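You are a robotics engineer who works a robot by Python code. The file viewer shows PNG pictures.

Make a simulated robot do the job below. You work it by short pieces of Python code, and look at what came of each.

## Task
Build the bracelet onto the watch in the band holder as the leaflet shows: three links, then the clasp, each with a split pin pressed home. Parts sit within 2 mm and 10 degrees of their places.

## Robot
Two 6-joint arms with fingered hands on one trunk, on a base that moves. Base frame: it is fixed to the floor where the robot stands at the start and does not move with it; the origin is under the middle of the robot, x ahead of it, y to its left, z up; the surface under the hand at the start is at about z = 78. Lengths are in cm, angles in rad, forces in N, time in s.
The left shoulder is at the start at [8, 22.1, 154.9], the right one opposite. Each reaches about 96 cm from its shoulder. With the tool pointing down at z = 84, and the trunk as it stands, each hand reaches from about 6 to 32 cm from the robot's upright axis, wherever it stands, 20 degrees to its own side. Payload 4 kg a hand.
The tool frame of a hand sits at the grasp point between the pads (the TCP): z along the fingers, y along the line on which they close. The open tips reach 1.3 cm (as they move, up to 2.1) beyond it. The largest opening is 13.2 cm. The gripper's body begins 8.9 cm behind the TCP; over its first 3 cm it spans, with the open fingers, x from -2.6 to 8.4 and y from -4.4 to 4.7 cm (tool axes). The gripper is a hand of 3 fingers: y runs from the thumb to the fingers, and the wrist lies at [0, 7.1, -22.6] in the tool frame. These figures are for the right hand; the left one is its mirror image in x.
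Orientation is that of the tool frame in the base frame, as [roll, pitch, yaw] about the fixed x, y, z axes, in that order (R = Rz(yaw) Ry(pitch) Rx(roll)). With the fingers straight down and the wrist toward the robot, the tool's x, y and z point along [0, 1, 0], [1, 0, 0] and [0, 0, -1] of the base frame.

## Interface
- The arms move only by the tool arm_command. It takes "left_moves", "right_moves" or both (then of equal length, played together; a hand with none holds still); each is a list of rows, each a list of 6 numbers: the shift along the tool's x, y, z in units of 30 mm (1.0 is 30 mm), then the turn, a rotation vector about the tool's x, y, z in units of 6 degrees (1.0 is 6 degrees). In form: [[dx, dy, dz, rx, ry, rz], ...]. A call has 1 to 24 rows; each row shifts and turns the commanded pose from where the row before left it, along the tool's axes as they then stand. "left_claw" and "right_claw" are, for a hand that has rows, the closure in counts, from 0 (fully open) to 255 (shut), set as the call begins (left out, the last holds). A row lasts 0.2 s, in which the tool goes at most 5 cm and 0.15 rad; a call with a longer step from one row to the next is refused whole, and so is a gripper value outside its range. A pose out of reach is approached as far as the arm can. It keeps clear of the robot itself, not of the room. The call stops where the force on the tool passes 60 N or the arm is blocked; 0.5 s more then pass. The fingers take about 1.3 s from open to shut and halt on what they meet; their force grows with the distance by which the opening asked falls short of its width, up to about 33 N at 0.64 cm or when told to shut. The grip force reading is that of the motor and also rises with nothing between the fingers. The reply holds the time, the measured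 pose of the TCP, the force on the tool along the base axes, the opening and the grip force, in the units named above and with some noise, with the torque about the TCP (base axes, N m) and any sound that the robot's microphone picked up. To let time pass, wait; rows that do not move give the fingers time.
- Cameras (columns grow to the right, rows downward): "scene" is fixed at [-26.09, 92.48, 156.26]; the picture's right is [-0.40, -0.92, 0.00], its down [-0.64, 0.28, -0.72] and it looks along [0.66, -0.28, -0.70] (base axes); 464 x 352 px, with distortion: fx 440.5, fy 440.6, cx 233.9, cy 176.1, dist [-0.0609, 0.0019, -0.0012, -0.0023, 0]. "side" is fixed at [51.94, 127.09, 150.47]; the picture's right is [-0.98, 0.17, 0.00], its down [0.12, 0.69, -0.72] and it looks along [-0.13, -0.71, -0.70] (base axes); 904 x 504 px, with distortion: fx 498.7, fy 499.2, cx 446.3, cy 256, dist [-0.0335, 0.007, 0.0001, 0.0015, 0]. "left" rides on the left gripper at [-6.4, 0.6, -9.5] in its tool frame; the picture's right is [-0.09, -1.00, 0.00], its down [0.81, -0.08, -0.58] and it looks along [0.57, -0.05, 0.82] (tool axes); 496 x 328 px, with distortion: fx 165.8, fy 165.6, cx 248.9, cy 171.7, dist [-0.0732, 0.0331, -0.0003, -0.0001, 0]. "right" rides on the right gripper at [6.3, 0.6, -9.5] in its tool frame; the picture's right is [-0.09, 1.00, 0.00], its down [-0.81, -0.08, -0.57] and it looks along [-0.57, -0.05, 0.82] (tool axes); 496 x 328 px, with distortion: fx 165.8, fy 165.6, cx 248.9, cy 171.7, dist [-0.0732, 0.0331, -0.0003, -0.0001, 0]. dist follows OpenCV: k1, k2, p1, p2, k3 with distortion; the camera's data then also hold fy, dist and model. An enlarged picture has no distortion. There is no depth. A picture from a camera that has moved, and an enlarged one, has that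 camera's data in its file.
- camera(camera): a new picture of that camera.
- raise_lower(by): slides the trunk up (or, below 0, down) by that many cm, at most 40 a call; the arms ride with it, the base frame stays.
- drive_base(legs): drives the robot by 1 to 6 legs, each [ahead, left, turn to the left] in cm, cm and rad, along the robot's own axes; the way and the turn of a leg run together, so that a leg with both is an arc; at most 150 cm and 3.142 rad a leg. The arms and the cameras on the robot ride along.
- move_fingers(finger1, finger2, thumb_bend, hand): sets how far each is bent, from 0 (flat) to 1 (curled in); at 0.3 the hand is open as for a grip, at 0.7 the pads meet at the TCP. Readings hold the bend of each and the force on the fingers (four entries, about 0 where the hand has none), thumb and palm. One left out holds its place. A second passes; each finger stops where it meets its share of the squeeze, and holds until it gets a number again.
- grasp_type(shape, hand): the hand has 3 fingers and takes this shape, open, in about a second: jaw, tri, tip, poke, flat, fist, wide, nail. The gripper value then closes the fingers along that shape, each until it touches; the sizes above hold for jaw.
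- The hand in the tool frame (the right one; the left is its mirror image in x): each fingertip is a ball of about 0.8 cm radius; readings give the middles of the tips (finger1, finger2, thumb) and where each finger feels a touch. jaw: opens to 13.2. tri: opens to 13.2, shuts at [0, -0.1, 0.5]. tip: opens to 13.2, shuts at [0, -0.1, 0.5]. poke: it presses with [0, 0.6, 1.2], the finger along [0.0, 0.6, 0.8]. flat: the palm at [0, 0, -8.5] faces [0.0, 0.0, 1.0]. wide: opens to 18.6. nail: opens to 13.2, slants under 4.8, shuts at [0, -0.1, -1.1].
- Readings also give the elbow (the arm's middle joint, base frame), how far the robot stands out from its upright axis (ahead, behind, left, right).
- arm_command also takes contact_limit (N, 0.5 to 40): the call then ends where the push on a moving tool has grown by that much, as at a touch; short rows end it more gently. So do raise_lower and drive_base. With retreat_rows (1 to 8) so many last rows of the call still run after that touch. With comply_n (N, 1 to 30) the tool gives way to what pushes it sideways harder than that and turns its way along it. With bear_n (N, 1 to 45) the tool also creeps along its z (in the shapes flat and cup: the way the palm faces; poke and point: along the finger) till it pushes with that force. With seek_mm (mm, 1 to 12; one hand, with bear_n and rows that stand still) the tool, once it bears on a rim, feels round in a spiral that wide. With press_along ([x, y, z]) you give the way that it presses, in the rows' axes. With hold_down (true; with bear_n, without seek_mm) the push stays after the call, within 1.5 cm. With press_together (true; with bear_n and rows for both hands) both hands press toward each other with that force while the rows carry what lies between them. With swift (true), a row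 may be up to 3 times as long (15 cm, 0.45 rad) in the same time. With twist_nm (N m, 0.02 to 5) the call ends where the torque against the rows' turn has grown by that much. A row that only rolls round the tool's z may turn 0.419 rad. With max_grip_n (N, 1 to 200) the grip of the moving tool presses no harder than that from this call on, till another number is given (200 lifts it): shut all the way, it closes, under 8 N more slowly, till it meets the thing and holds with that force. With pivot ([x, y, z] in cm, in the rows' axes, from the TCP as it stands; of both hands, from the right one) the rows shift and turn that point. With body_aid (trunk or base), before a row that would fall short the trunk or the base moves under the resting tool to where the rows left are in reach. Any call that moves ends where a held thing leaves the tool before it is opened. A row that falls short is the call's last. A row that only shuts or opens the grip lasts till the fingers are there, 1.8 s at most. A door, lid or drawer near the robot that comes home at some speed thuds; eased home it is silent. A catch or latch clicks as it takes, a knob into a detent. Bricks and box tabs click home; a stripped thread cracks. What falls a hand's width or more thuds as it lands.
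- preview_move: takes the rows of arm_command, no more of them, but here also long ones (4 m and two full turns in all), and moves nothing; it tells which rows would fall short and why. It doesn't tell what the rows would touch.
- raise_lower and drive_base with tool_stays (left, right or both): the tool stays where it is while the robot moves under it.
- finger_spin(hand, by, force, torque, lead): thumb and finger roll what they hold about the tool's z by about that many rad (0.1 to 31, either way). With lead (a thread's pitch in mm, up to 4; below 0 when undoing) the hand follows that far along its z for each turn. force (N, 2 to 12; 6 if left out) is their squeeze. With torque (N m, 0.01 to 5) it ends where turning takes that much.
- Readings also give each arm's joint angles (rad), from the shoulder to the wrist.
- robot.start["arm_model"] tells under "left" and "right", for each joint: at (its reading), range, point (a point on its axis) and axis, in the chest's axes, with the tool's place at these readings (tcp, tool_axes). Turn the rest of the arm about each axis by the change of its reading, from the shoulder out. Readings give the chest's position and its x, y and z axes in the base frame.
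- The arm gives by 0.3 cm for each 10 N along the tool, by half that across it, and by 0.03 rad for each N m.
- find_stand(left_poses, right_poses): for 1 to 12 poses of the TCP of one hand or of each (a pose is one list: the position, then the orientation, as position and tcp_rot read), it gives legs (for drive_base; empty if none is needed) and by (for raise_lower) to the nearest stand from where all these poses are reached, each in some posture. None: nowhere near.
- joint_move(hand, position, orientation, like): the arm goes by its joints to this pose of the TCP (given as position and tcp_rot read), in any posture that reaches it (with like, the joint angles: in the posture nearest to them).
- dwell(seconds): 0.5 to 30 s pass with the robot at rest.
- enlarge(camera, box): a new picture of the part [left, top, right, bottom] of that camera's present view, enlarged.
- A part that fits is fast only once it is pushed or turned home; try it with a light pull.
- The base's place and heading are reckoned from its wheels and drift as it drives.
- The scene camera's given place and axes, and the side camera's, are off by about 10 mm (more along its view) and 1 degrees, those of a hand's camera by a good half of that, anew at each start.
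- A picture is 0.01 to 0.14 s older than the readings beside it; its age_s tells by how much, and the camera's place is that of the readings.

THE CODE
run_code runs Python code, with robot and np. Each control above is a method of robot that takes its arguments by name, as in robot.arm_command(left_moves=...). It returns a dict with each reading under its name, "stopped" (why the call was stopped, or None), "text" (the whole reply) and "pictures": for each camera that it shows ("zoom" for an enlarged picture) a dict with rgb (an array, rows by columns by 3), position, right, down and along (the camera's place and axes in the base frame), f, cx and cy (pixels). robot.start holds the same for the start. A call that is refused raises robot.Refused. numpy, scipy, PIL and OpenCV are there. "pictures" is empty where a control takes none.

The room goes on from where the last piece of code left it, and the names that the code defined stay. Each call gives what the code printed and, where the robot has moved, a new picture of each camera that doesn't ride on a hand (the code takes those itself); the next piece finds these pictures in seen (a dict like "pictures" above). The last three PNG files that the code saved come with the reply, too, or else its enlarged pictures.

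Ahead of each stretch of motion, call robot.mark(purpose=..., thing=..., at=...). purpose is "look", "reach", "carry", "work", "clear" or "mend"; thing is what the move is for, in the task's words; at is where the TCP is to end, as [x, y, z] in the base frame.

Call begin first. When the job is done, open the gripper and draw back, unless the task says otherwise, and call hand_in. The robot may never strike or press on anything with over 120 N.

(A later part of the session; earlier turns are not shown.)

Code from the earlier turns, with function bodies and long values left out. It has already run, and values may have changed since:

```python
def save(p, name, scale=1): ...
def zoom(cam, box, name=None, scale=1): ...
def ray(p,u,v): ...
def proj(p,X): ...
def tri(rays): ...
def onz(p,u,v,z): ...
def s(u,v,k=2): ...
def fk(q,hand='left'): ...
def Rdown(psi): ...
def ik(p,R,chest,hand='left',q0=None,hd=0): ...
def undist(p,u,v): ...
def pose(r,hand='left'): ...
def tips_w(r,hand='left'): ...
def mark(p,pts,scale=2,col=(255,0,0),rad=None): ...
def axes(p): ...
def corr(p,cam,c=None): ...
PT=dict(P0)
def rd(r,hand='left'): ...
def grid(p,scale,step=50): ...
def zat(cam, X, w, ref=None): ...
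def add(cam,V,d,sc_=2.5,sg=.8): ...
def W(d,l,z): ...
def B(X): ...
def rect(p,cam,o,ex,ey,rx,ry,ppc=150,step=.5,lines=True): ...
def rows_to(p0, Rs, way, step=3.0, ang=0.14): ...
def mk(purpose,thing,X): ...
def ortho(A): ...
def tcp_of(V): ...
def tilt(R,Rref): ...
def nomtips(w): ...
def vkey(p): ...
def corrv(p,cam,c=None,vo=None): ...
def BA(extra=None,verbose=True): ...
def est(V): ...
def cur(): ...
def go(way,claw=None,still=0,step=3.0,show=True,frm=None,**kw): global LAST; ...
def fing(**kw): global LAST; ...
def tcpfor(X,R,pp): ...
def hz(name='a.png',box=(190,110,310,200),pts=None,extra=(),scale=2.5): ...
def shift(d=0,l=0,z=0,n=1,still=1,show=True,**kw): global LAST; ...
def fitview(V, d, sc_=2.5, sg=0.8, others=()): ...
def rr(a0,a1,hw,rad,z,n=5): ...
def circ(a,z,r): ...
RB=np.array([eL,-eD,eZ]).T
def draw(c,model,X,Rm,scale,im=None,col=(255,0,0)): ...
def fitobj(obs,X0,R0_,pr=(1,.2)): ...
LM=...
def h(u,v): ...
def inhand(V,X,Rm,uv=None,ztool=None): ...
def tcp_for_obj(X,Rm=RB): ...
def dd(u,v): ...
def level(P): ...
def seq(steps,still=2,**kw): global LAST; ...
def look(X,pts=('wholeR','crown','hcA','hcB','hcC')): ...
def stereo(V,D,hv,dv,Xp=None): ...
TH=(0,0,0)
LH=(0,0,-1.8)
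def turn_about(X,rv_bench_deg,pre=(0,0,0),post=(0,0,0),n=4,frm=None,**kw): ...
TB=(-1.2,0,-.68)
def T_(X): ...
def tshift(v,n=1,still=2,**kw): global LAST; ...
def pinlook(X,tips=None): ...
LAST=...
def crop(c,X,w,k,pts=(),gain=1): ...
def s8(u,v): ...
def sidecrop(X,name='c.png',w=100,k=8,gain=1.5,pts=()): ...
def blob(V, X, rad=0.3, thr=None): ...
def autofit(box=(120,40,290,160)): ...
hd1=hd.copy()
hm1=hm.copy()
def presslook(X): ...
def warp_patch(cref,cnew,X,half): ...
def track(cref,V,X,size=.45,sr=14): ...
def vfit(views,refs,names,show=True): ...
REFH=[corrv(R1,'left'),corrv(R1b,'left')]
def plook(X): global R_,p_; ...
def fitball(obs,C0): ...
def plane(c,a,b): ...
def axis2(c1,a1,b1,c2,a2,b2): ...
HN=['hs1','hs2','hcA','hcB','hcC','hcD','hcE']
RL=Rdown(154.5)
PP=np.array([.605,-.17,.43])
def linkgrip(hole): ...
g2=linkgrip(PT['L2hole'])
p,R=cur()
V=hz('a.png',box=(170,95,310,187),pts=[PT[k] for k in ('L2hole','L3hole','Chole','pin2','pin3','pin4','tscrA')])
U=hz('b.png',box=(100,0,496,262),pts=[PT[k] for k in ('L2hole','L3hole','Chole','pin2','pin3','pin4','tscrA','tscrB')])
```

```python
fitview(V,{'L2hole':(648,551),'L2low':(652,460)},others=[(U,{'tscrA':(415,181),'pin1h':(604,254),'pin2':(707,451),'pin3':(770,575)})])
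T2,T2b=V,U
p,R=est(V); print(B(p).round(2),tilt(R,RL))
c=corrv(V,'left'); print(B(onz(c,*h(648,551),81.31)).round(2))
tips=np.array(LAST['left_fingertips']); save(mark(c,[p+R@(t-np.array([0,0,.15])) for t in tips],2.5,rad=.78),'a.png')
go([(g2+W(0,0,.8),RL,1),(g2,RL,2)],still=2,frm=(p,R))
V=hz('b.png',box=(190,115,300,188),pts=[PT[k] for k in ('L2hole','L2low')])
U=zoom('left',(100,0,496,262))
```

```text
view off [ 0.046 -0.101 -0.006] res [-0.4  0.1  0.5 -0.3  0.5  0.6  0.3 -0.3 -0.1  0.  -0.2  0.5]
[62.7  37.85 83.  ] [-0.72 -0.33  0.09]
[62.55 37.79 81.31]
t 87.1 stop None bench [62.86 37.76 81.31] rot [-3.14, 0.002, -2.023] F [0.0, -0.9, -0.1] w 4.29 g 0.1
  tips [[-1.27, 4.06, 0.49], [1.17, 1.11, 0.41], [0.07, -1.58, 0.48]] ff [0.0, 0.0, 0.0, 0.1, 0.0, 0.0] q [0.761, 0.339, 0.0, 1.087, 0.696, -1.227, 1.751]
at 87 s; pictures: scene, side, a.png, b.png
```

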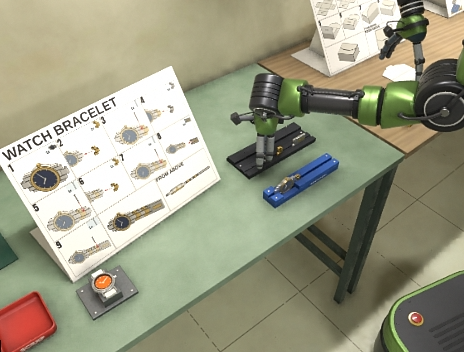

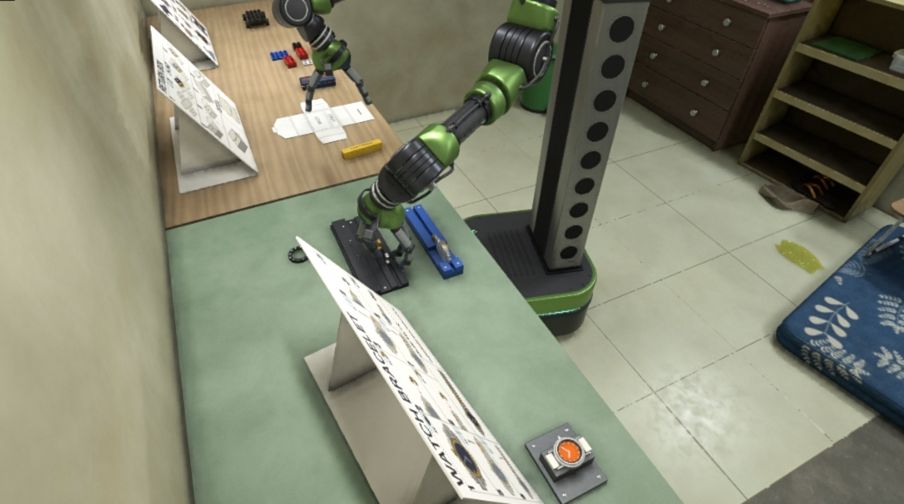

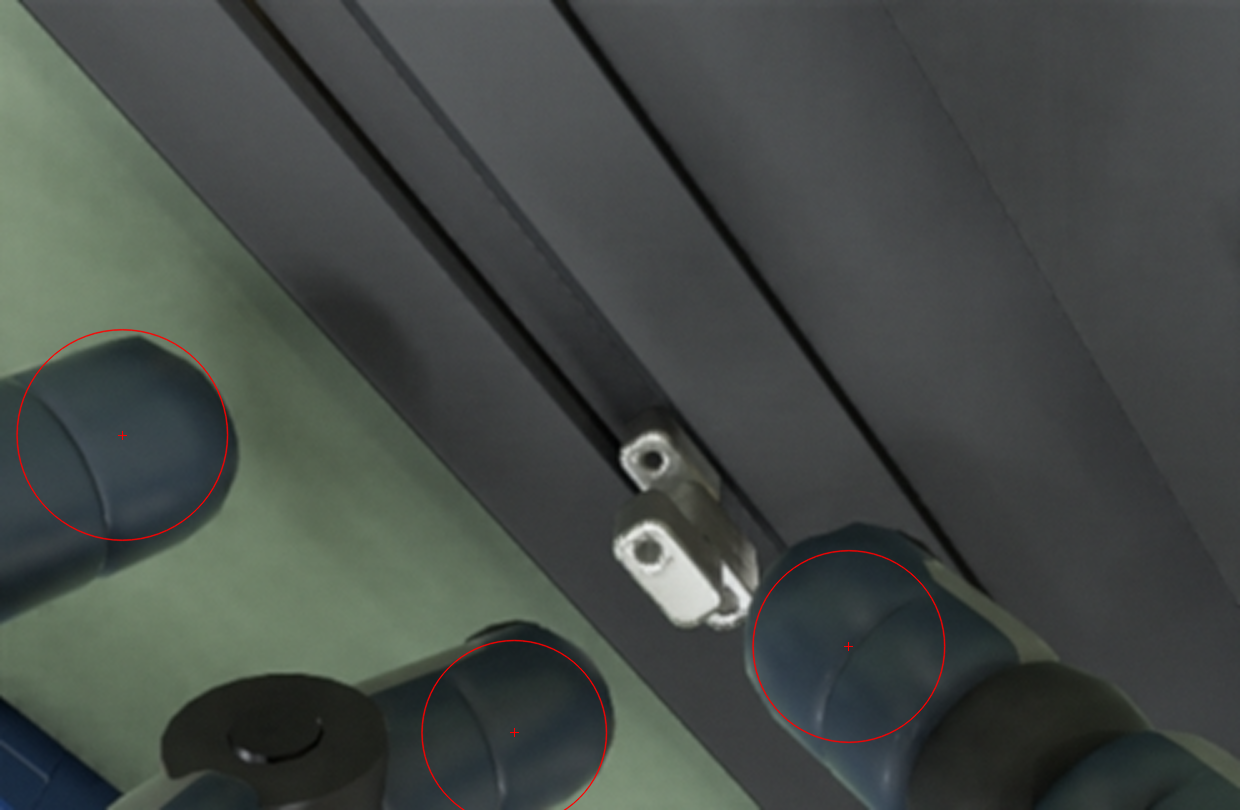

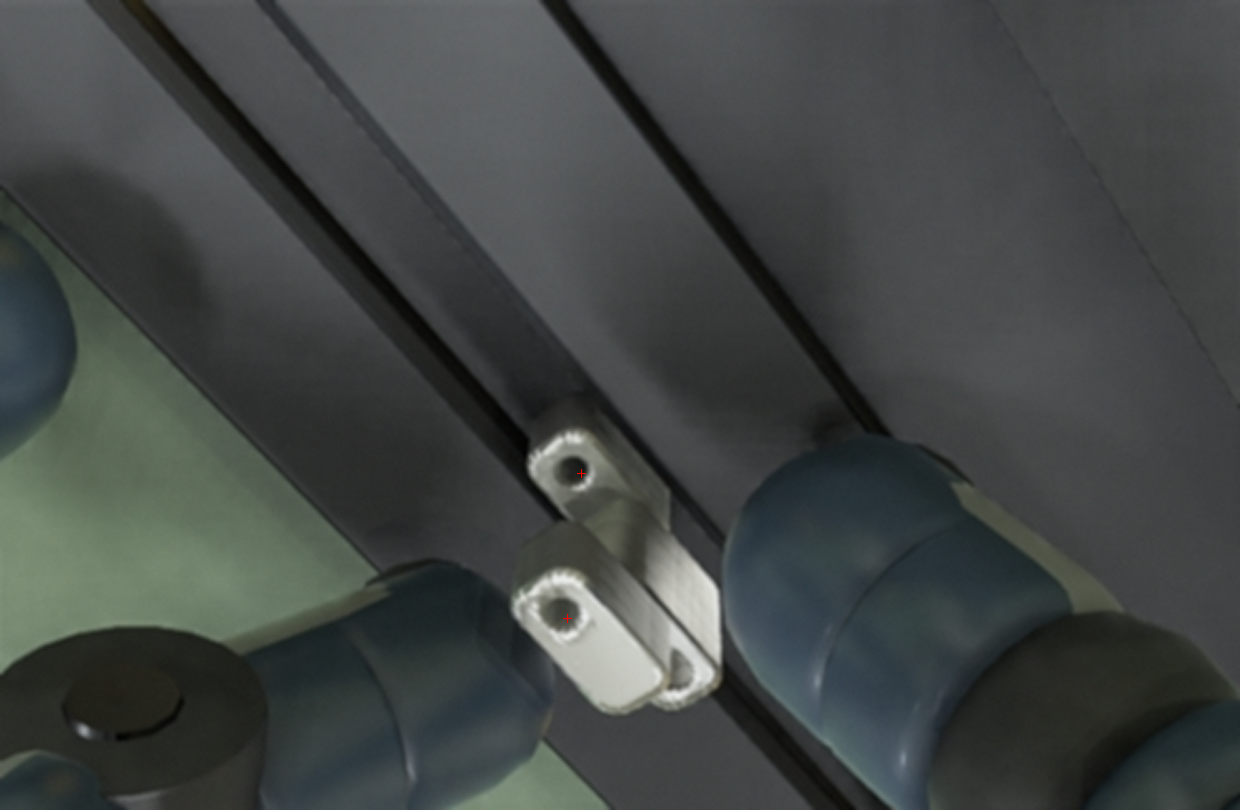

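```python
REFT=[corrv(T2,'left'),corrv(T2b,'left')]
fitview(V,{'L2hole':(559,613),'L2low':(572,471)},others=[(U,{k:tuple((track(REFT[1],U,PT[k])[0]+.5)*2.5-.5) for k in ('tscrA','pin2') if track(REFT[1],U,PT[k]) is not None})])
p_,R_=est(V); print(B(p_).round(2),tilt(R_,RL)); print('mid of link in tool',T_(PT['L2hole']+W(0,-.5,-.36)),'err bench',B(g2-p_).round(2))
```

```text
view off [ 0.014 -0.054 -0.009] res [-0.3  0.3  0.6 -0.5 -0.1  0.2 -0.2  0.4]
[62.88 37.77 81.32] [-0.02 -0.19 -0.4 ]
mid of link in tool [ 0.587 -0.051  0.375] err bench [-0.08  0.09  0.06]
at 87 s; pictures: none, as the robot has not moved
```

```python
seq([(-.07,.04,.04,1)],still=0)
fing(finger2=.718,thumb_bend=.703)
V=hz('b.png',box=(190,115,300,188),pts=[PT[k] for k in ('L2hole','L2low')])
U=zoom('left',(100,0,496,262)); q=sidecrop(PT['L2hole']-np.array([0,0,.8]),w=120,gain=1.8)
```

```text
t 87.6 stop None bench [62.88 37.71 81.31] rot [-3.14, 0.004, -2.023] F [-0.1, 0.0, 0.8] w 4.29 g 0.0
  tips [[-1.27, 4.06, 0.49], [1.17, 1.11, 0.41], [0.07, -1.58, 0.48]] ff [0.0, 0.0, 0.0, 0.0, 0.1, 0.0] q [0.761, 0.335, 0.0, 1.094, 0.695, -1.229, 1.752]
   None []
t 88.9 stop None bench [62.73 37.86 81.44] rot [-3.14, 0.002, -2.023] F [-0.2, -0.2, -0.3] w 3.47 g 3.3
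  tips [[-1.27, 4.06, 0.49], [1.19, 0.64, 0.47], [0.09, -0.86, 0.33]] ff [0.1, 2.8, 0.1, 0.1, 2.9, 0.0] q [0.763, 0.335, 0.0, 1.098, 0.695, -1.232, 1.754]
  bend [0.5, 0.7, 0.71] [('left_touch', [None, [0.72, 0.36, 0.48], [0.49, -0.25, 0.55]])]
at 89 s; pictures: scene, side, b.png, c.png
```

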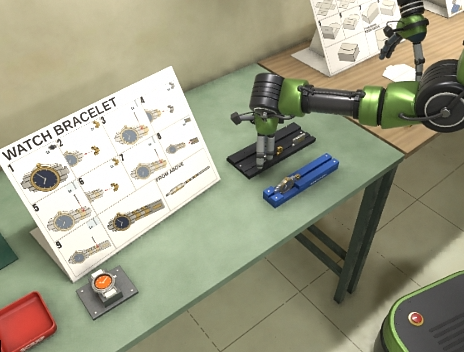

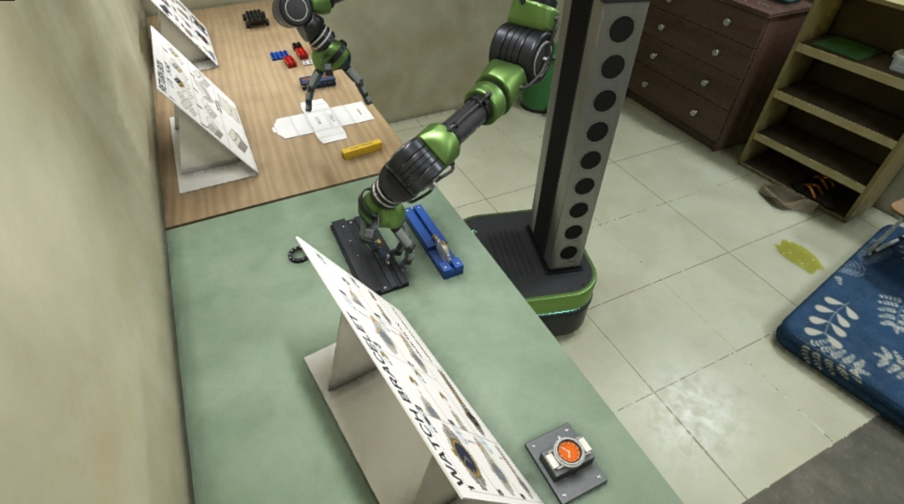

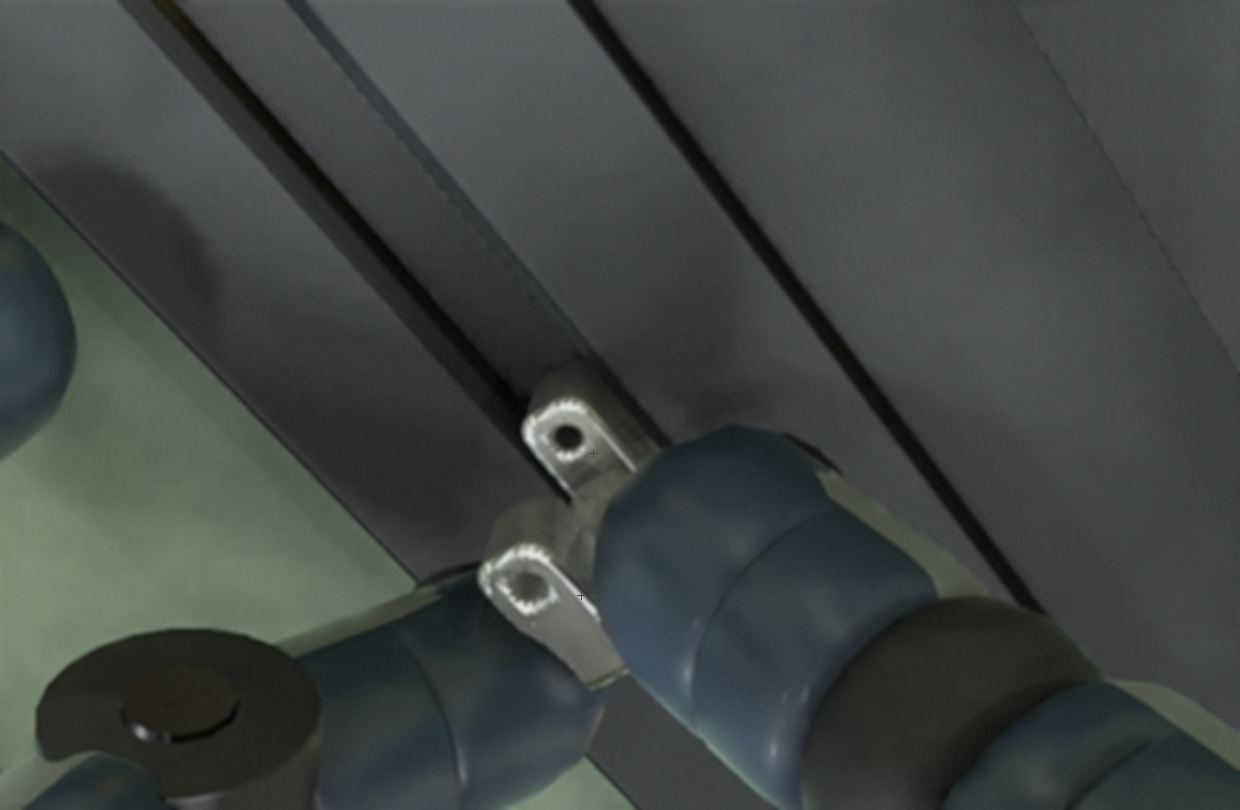

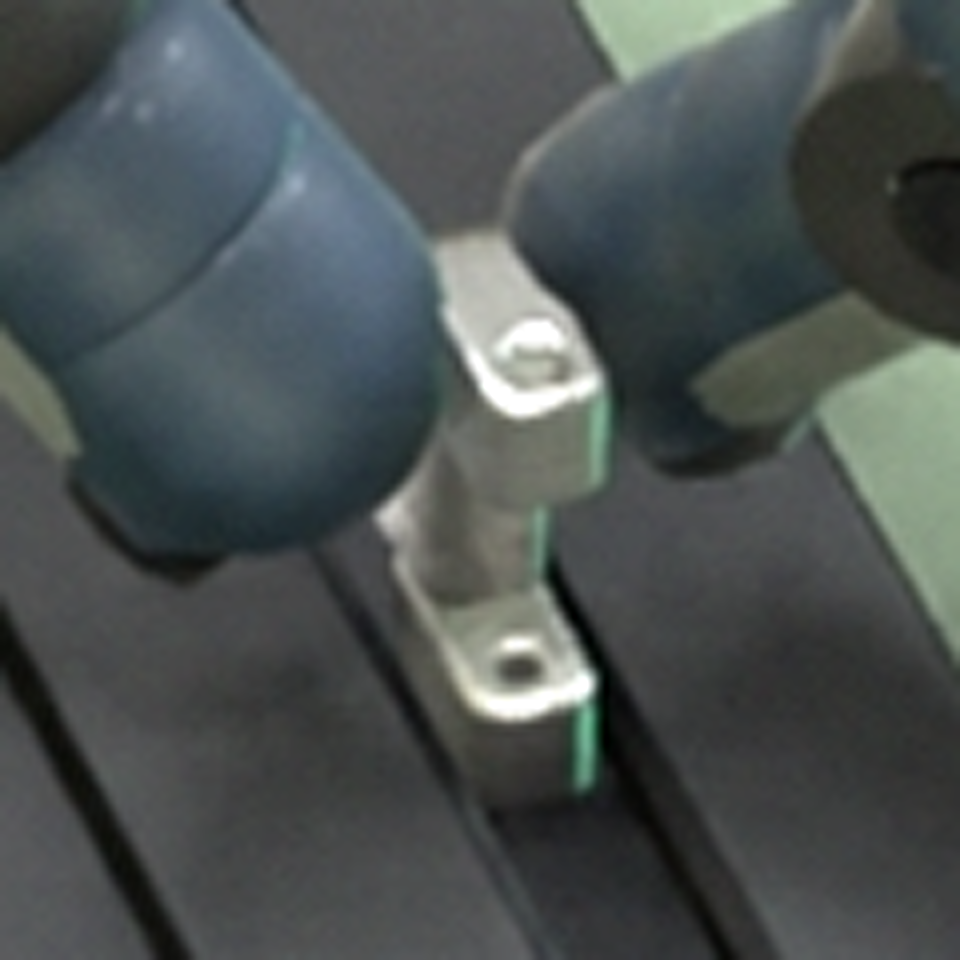

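```python
def tfit(V,U,names=('tscrA','pin1h','pin2','pin3','L3hole')):
    vfit([U],REFT,[k for k in names])
tfit(V,U)
c=corrv(V,'left'); p_,R_=est(V)
obs=[(c,TH,h(524,586),.8),(c,LH,h(568,436),.8),(q,TH,s8(535,356),.5),(q,LH,s8(520,668),.5),(c,(-.85,0,0),h(612,680),3),(q,(-.85,0,0),s8(470,236),1.5)]
X,Rm=fitobj(obs,PT['L2hole'],RB)
xh,Rh=inhand(V,X,Rm); print(xh.round(3))
save(draw(c,LM,X,Rm,2.5),'a.png'); save(draw(q,LM,X,Rm,8),'c.png')
```

```text
vfit ['tscrA', 'pin1h', 'pin2', 'pin3'] off [0.048 0.003 0.065] rms 0.12
obj [62.34 38.05 81.38] rot about D,L,Z [-1.72 -6.05  0.22] sd [0.01 0.03 0.03] [0.6 0.5 2.6] res [ 0.   0.6 -0.6  0.4 -0.1  0.8 -0.7  0.4 -0.7 -0.3 -0.6 -0.6]
[0.077 0.503 0.079]
at 89 s; pictures: a.png, c.png
```

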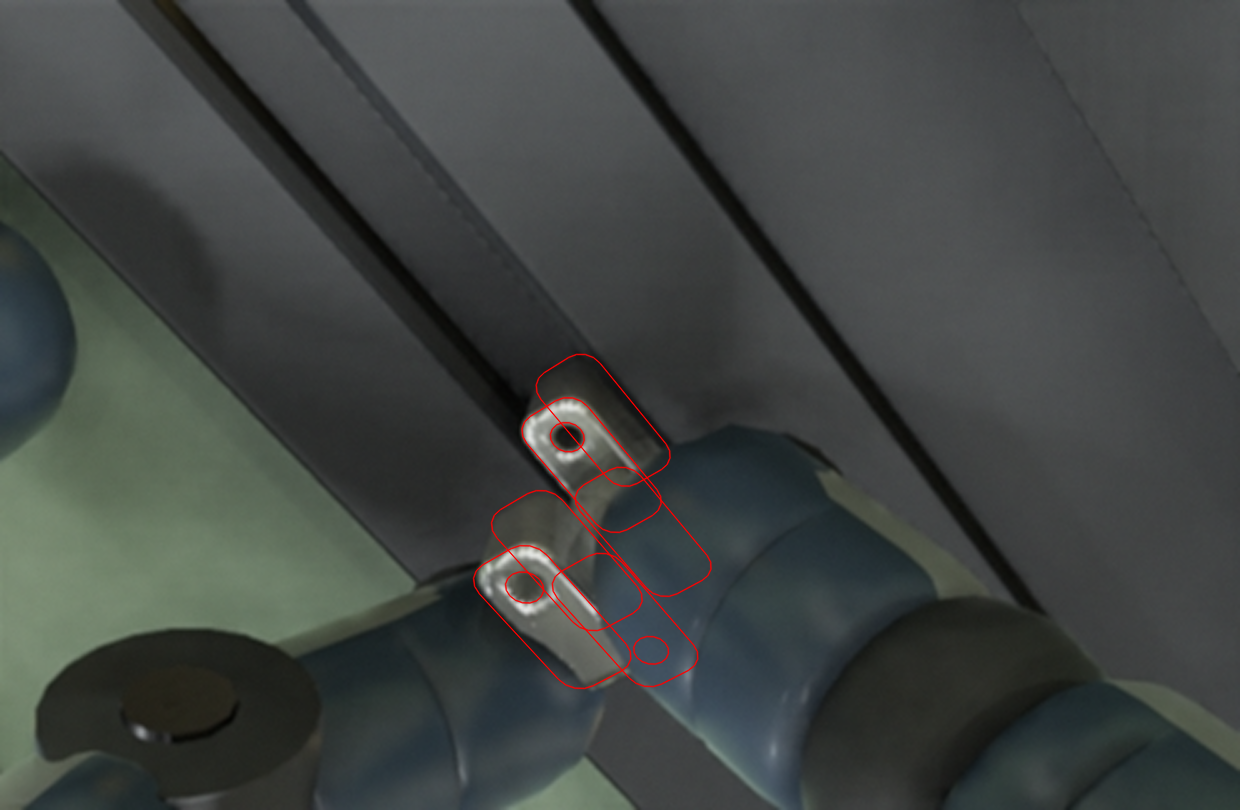

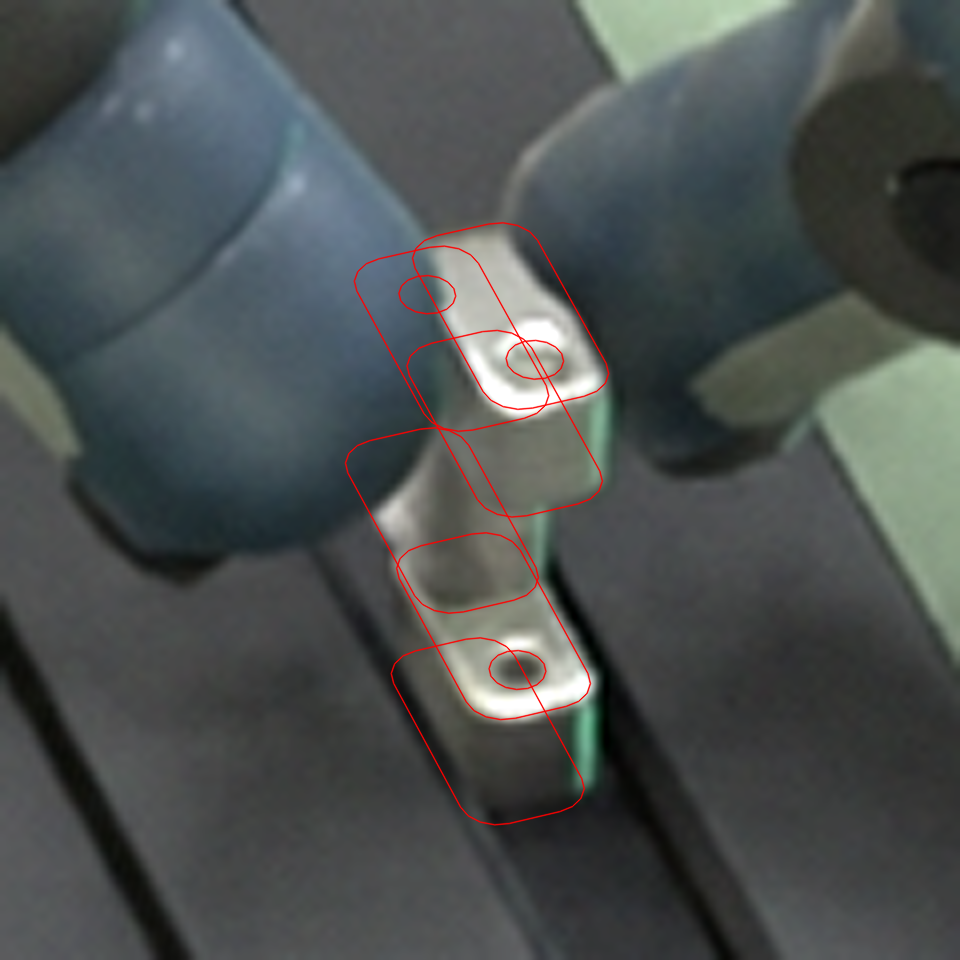

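```python
mk('carry','silver link',W(51.8,36.5,82.3))
seq([(0,0,.5,1),(0,0,1.5,2)],still=1)
V=hz('b.png',box=(190,115,300,188),pts=[])
U=zoom('left',(100,0,496,262)); tfit(V,U); p_,R_=est(V); Xp=p_+R_@xh; q=sidecrop(Xp-np.array([0,0,.8]),w=120,gain=1.8)
save(draw(corrv(V,'left'),LM,Xp,R_@Rh,2.5),'a.png')
print((proj(q,Xp)+.5)*8-.5,(proj(q,Xp+R_@Rh@np.array(LH))+.5)*8-.5)
```

```text
t 90.0 stop None bench [62.75 37.79 83.44] rot [-3.14, 0.002, -2.023] F [0.5, -1.0, 0.0] w 3.56 g 3.2
  tips [[-1.27, 4.06, 0.49], [1.19, 0.64, 0.47], [0.09, -0.86, 0.33]] ff [0.0, 3.0, 0.0, 0.1, 2.7, 0.0] q [0.763, 0.323, 0.0, 1.173, 0.682, -1.279, 1.796]
   [None, [0.66, 0.15, 0.39], [0.51, -0.32, 0.39]] []
vfit ['tscrA', 'pin1h', 'pin2', 'pin3'] off [ 0.088 -0.035  0.041] rms 0.09
[475.03887626 344.07437652] [458.21543612 662.40242337]
at 90 s; pictures: scene, side, b.png, c.png, a.png
```

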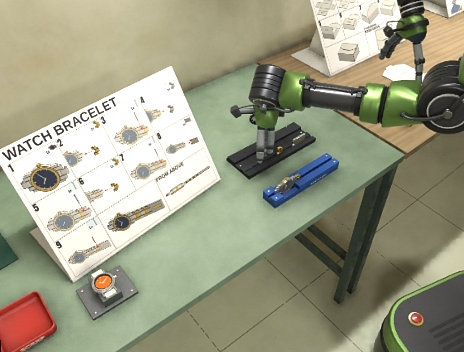

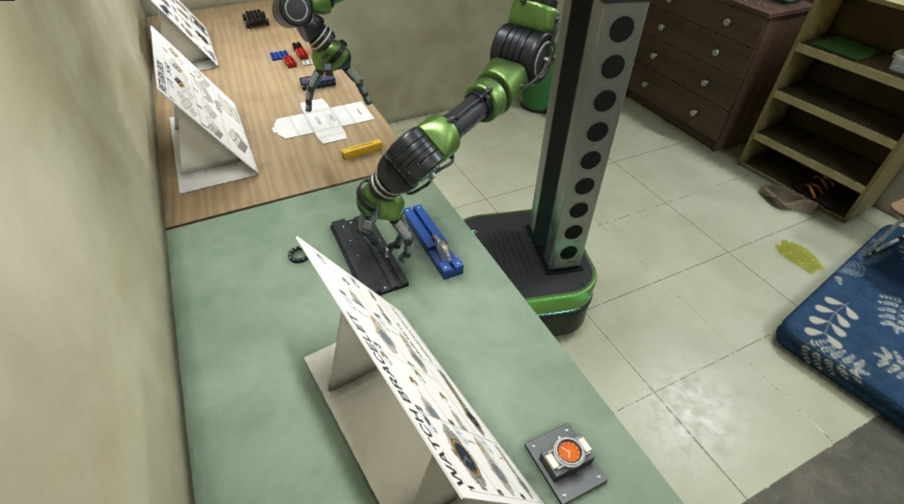

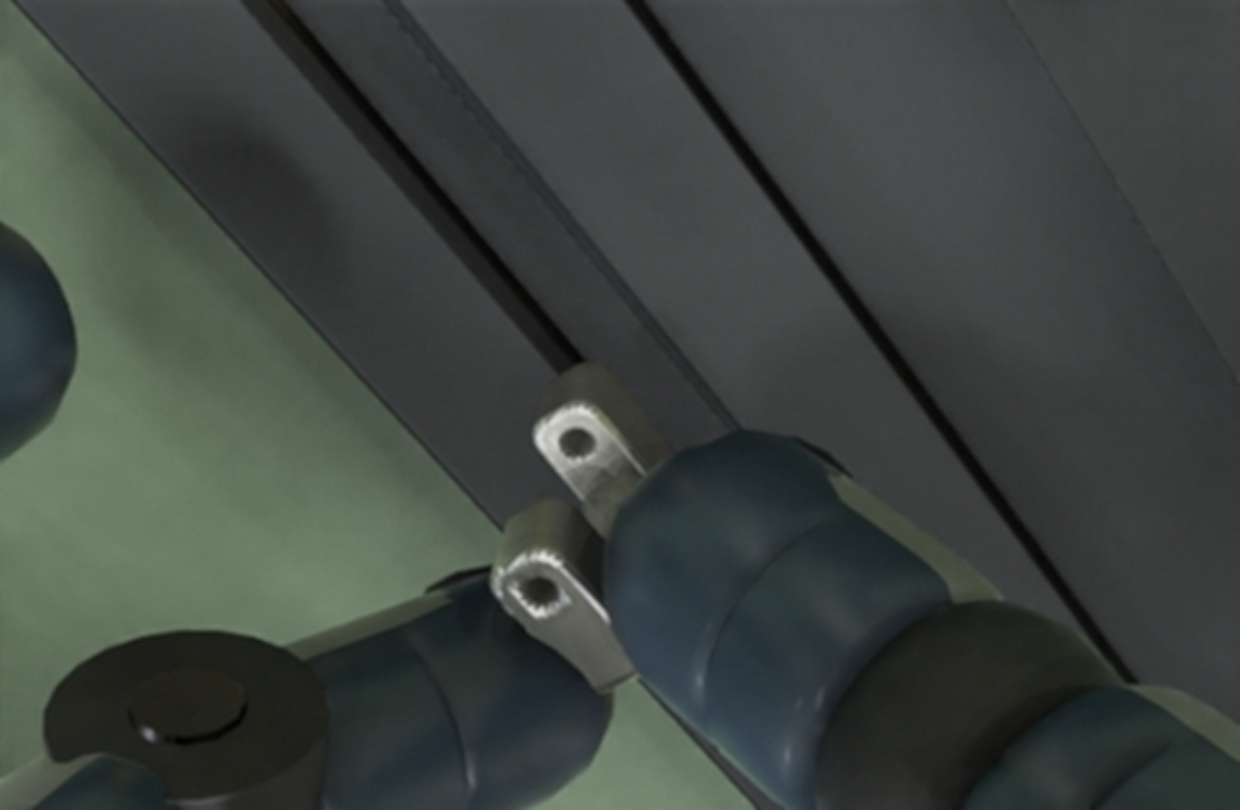

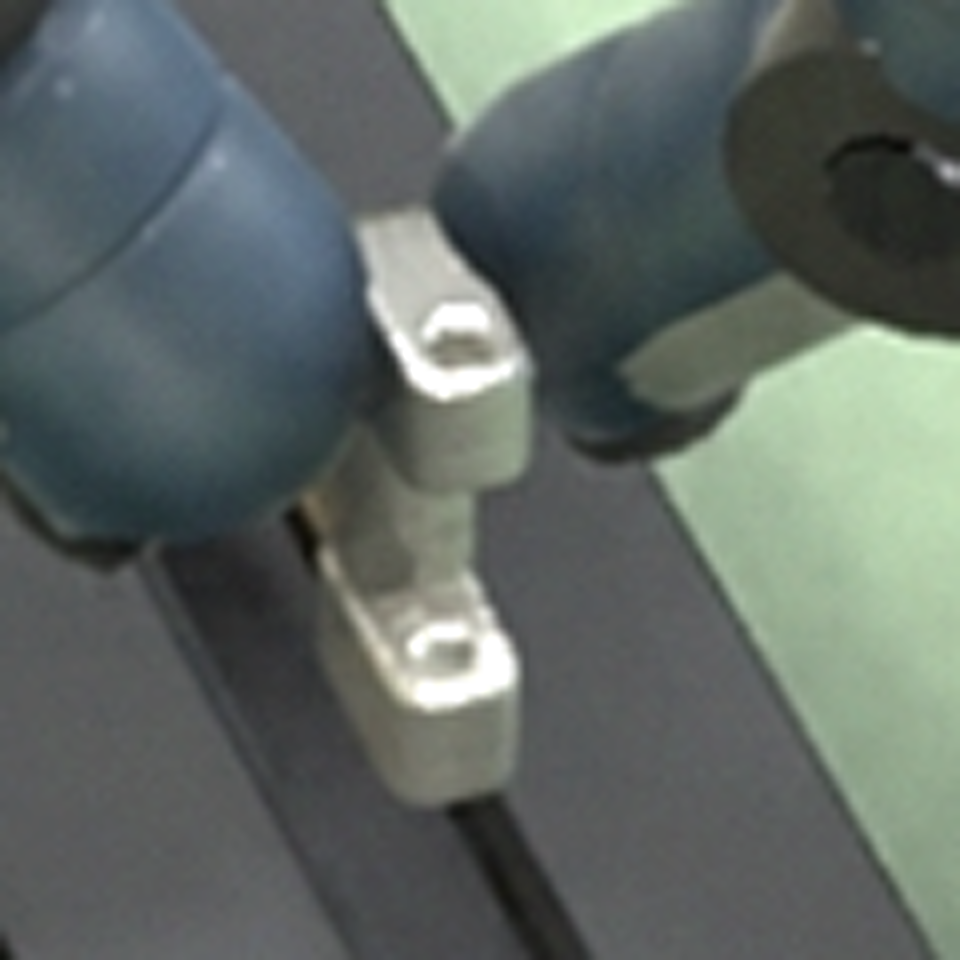

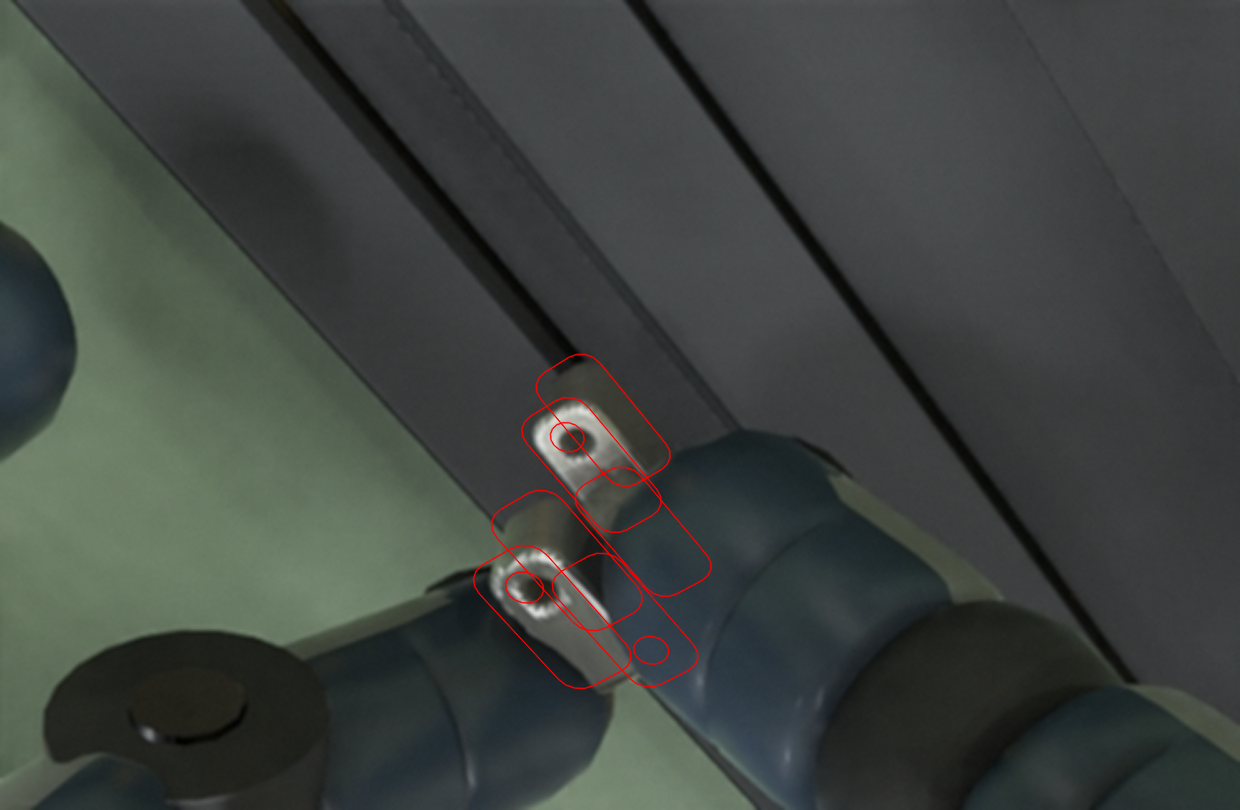

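```python
c=corrv(V,'left')
obs=[(c,TH,h(539,591),.8),(c,LH,h(577,442),.8),(q,TH,s8(458,341),.5),(q,LH,s8(445,653),.5),(c,(-.85,0,0),h(620,684),3),(q,(-.85,0,0),s8(397,215),1.5)]
X,Rm=fitobj(obs,Xp,RB); xh,Rh=inhand(V,X,Rm); print(xh.round(3))
pe,Re=tcp_for_obj(W(51.58,35.55,83.5)); print(B(pe).round(2),tilt(Re,RL))
p,R=est(V)
mid=(p+pe)/2; mid[2]=85.5
go([(p+W(-1.5,-.5,1.5),R,1),(pe+W(2.0,0,2.0),Re,3),(pe+W(0.2,0,1.5),Re,1),(pe,Re,2)],still=2,frm=(p,R))
def llook(box=(185,105,305,185),w=140):
    global p_,R_,Xp
    V=zoom('left',box); U=zoom('left',(60,0,360,198)); vfit([U],REFH,HN); p_,R_=est(V); Xp=p_+R_@xh
    print('pred link',B(Xp).round(2),tilt(R_@Rh,RB))
    save(V,'a.png',2.5); save(mark(corrv(U,'left'),[PT[k] for k in HN],2.5),'b.png')
    q=sidecrop(Xp+W(0,.5,-1.0),w=120,gain=1.5); return V,U,q
V,U,q=llook()
```

```text
obj [62.47 37.95 83.29] rot about D,L,Z [-1.8  -5.29 -1.68] sd [0.01 0.03 0.03] [0.6 0.5 2.5] res [-0.1 -0.3  0.3  0.2 -0.1 -0.5  0.3  0.6 -0.4 -0.1 -0.5 -0.6]
[0.111 0.411 0.107]
[51.97 35.37 83.57] [1.75 5.08 1.27]
t 91.8 stop None bench [51.93 35.43 83.63] rot [3.051, -0.039, -1.991] F [-0.5, -0.9, 1.2] w 3.5 g 3.1
  tips [[-1.27, 4.06, 0.49], [1.19, 0.64, 0.47], [0.09, -0.86, 0.33]] ff [0.1, 3.0, 0.0, 0.0, 2.9, 0.1] q [0.798, 0.052, 0.0, 1.552, 0.586, -1.426, 1.902]
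vfit ['hs2', 'hcA', 'hcB', 'hcD', 'hcE'] off [ 0.033 -0.062  0.139] rms 0.16
pred link [51.46 35.65 83.6 ] [-0.1   0.16  0.19]
at 92 s; pictures: scene, side, a.png, b.png, c.png
```

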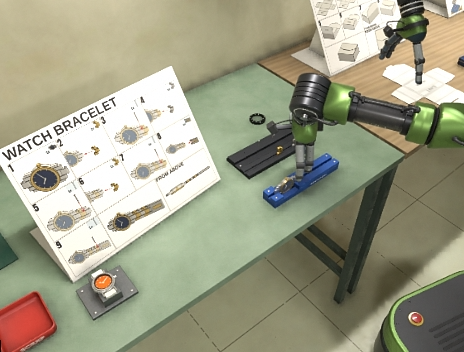

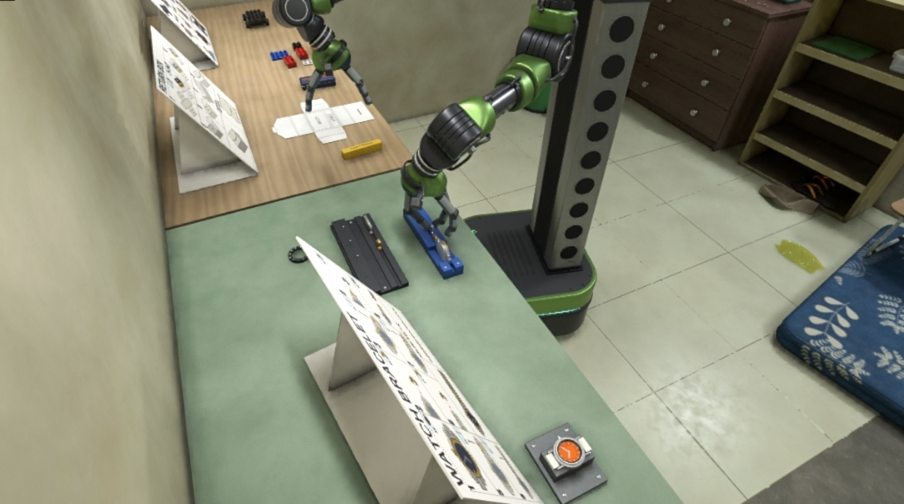

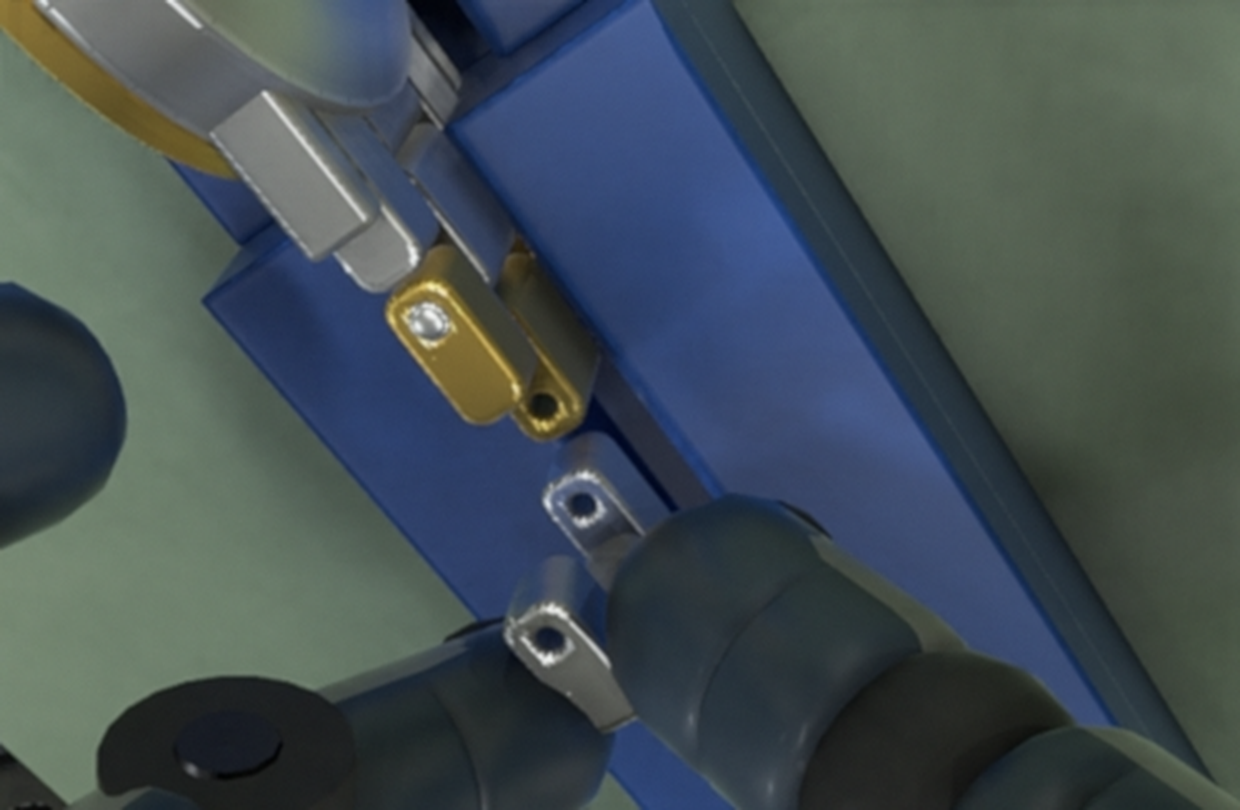

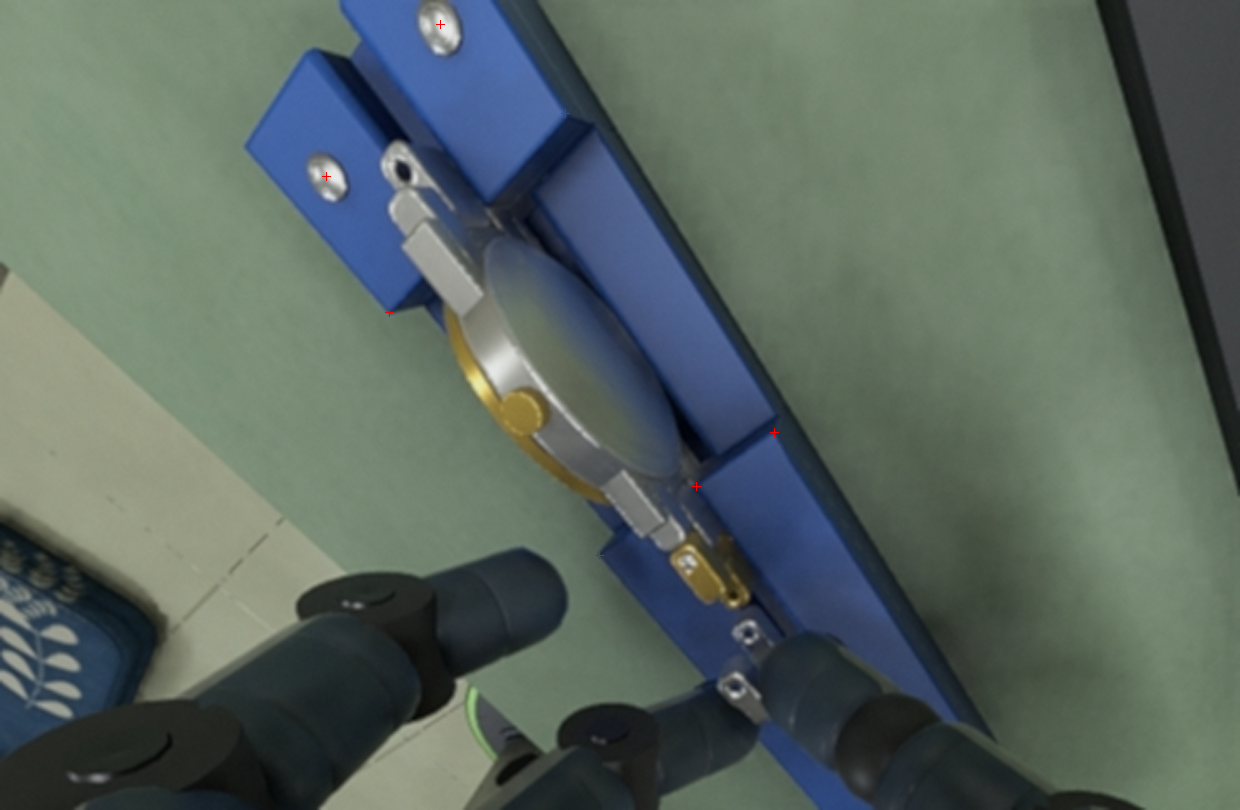

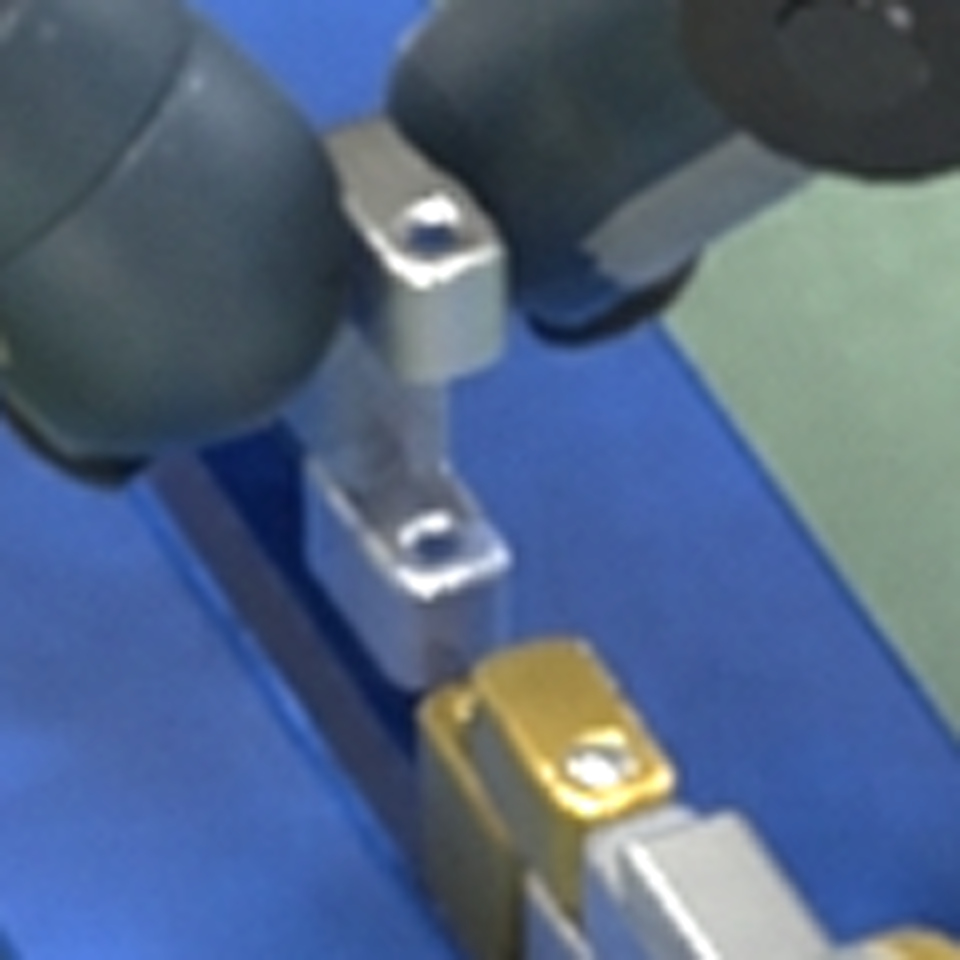

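```python
c=corrv(V,'left')
obs=[(c,TH,h(548,639),.8),(c,LH,h(582,505),.8),(q,TH,s8(431,226),.5),(q,LH,s8(432,538),.5),(c,(-.85,0,0),h(621,727),3),(q,(-.85,0,0),s8(358,126),1.5)]
X,Rm=fitobj(obs,Xp,RB); print(inhand(V,X,Rm)[0].round(3))
obs=[(c,TH,h(428,322),.8),(c,TB,h(543,404),.8),(q,TH,s8(602,765),.5),(q,(-.85,0,0),s8(527,648),1.5),(c,(-.85,0,0),h(497,417),3)]
X1,R1m=fitobj(obs,W(51.6,37.62,82.2),RB); print('tab hole',B(X1+R1m@np.array(TB)).round(2))
save(draw(c,LM,X1,R1m,2.5,draw(c,LM,X,Rm,2.5)),'a.png'); save(draw(q,LM,X1,R1m,8,draw(q,LM,X,Rm,8)),'c.png')
print('groove far edge',B(onz(c,*h(650,393),80.68)).round(2),B(onz(c,*h(715,483),80.68)).round(2),B(onz(q,*s8(143,485),80.68)).round(2),B(onz(q,*s8(380,832),80.68)).round(2))
```

```text
obj [51.57 35.75 83.81] rot about D,L,Z [-0.62  0.6  -0.72] sd [0.01 0.03 0.03] [0.6 0.5 2.7] res [-1.   0.9 -0.2  0.5 -1.3  1.1 -0.2  0.9 -0.5  0.1 -0.9 -1. ]
[-0.029  0.411 -0.104]
obj [51.58 37.58 82.19] rot about D,L,Z [ 1.65 -3.76 -2.29] sd [0.02 0.02 0.03] [1.5 4.4 2.7] res [-0.3  0.2 -0.   0.1 -0.3  0.1 -0.   0.2  0.1 -0.2]
tab hole [51.57 36.4  81.47]
groove far edge [52.03 35.75 80.68] [52.03 34.78 80.68] [51.94 33.43 80.68] [51.94 36.01 80.68]
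at 92 s; pictures: a.png, c.png
```

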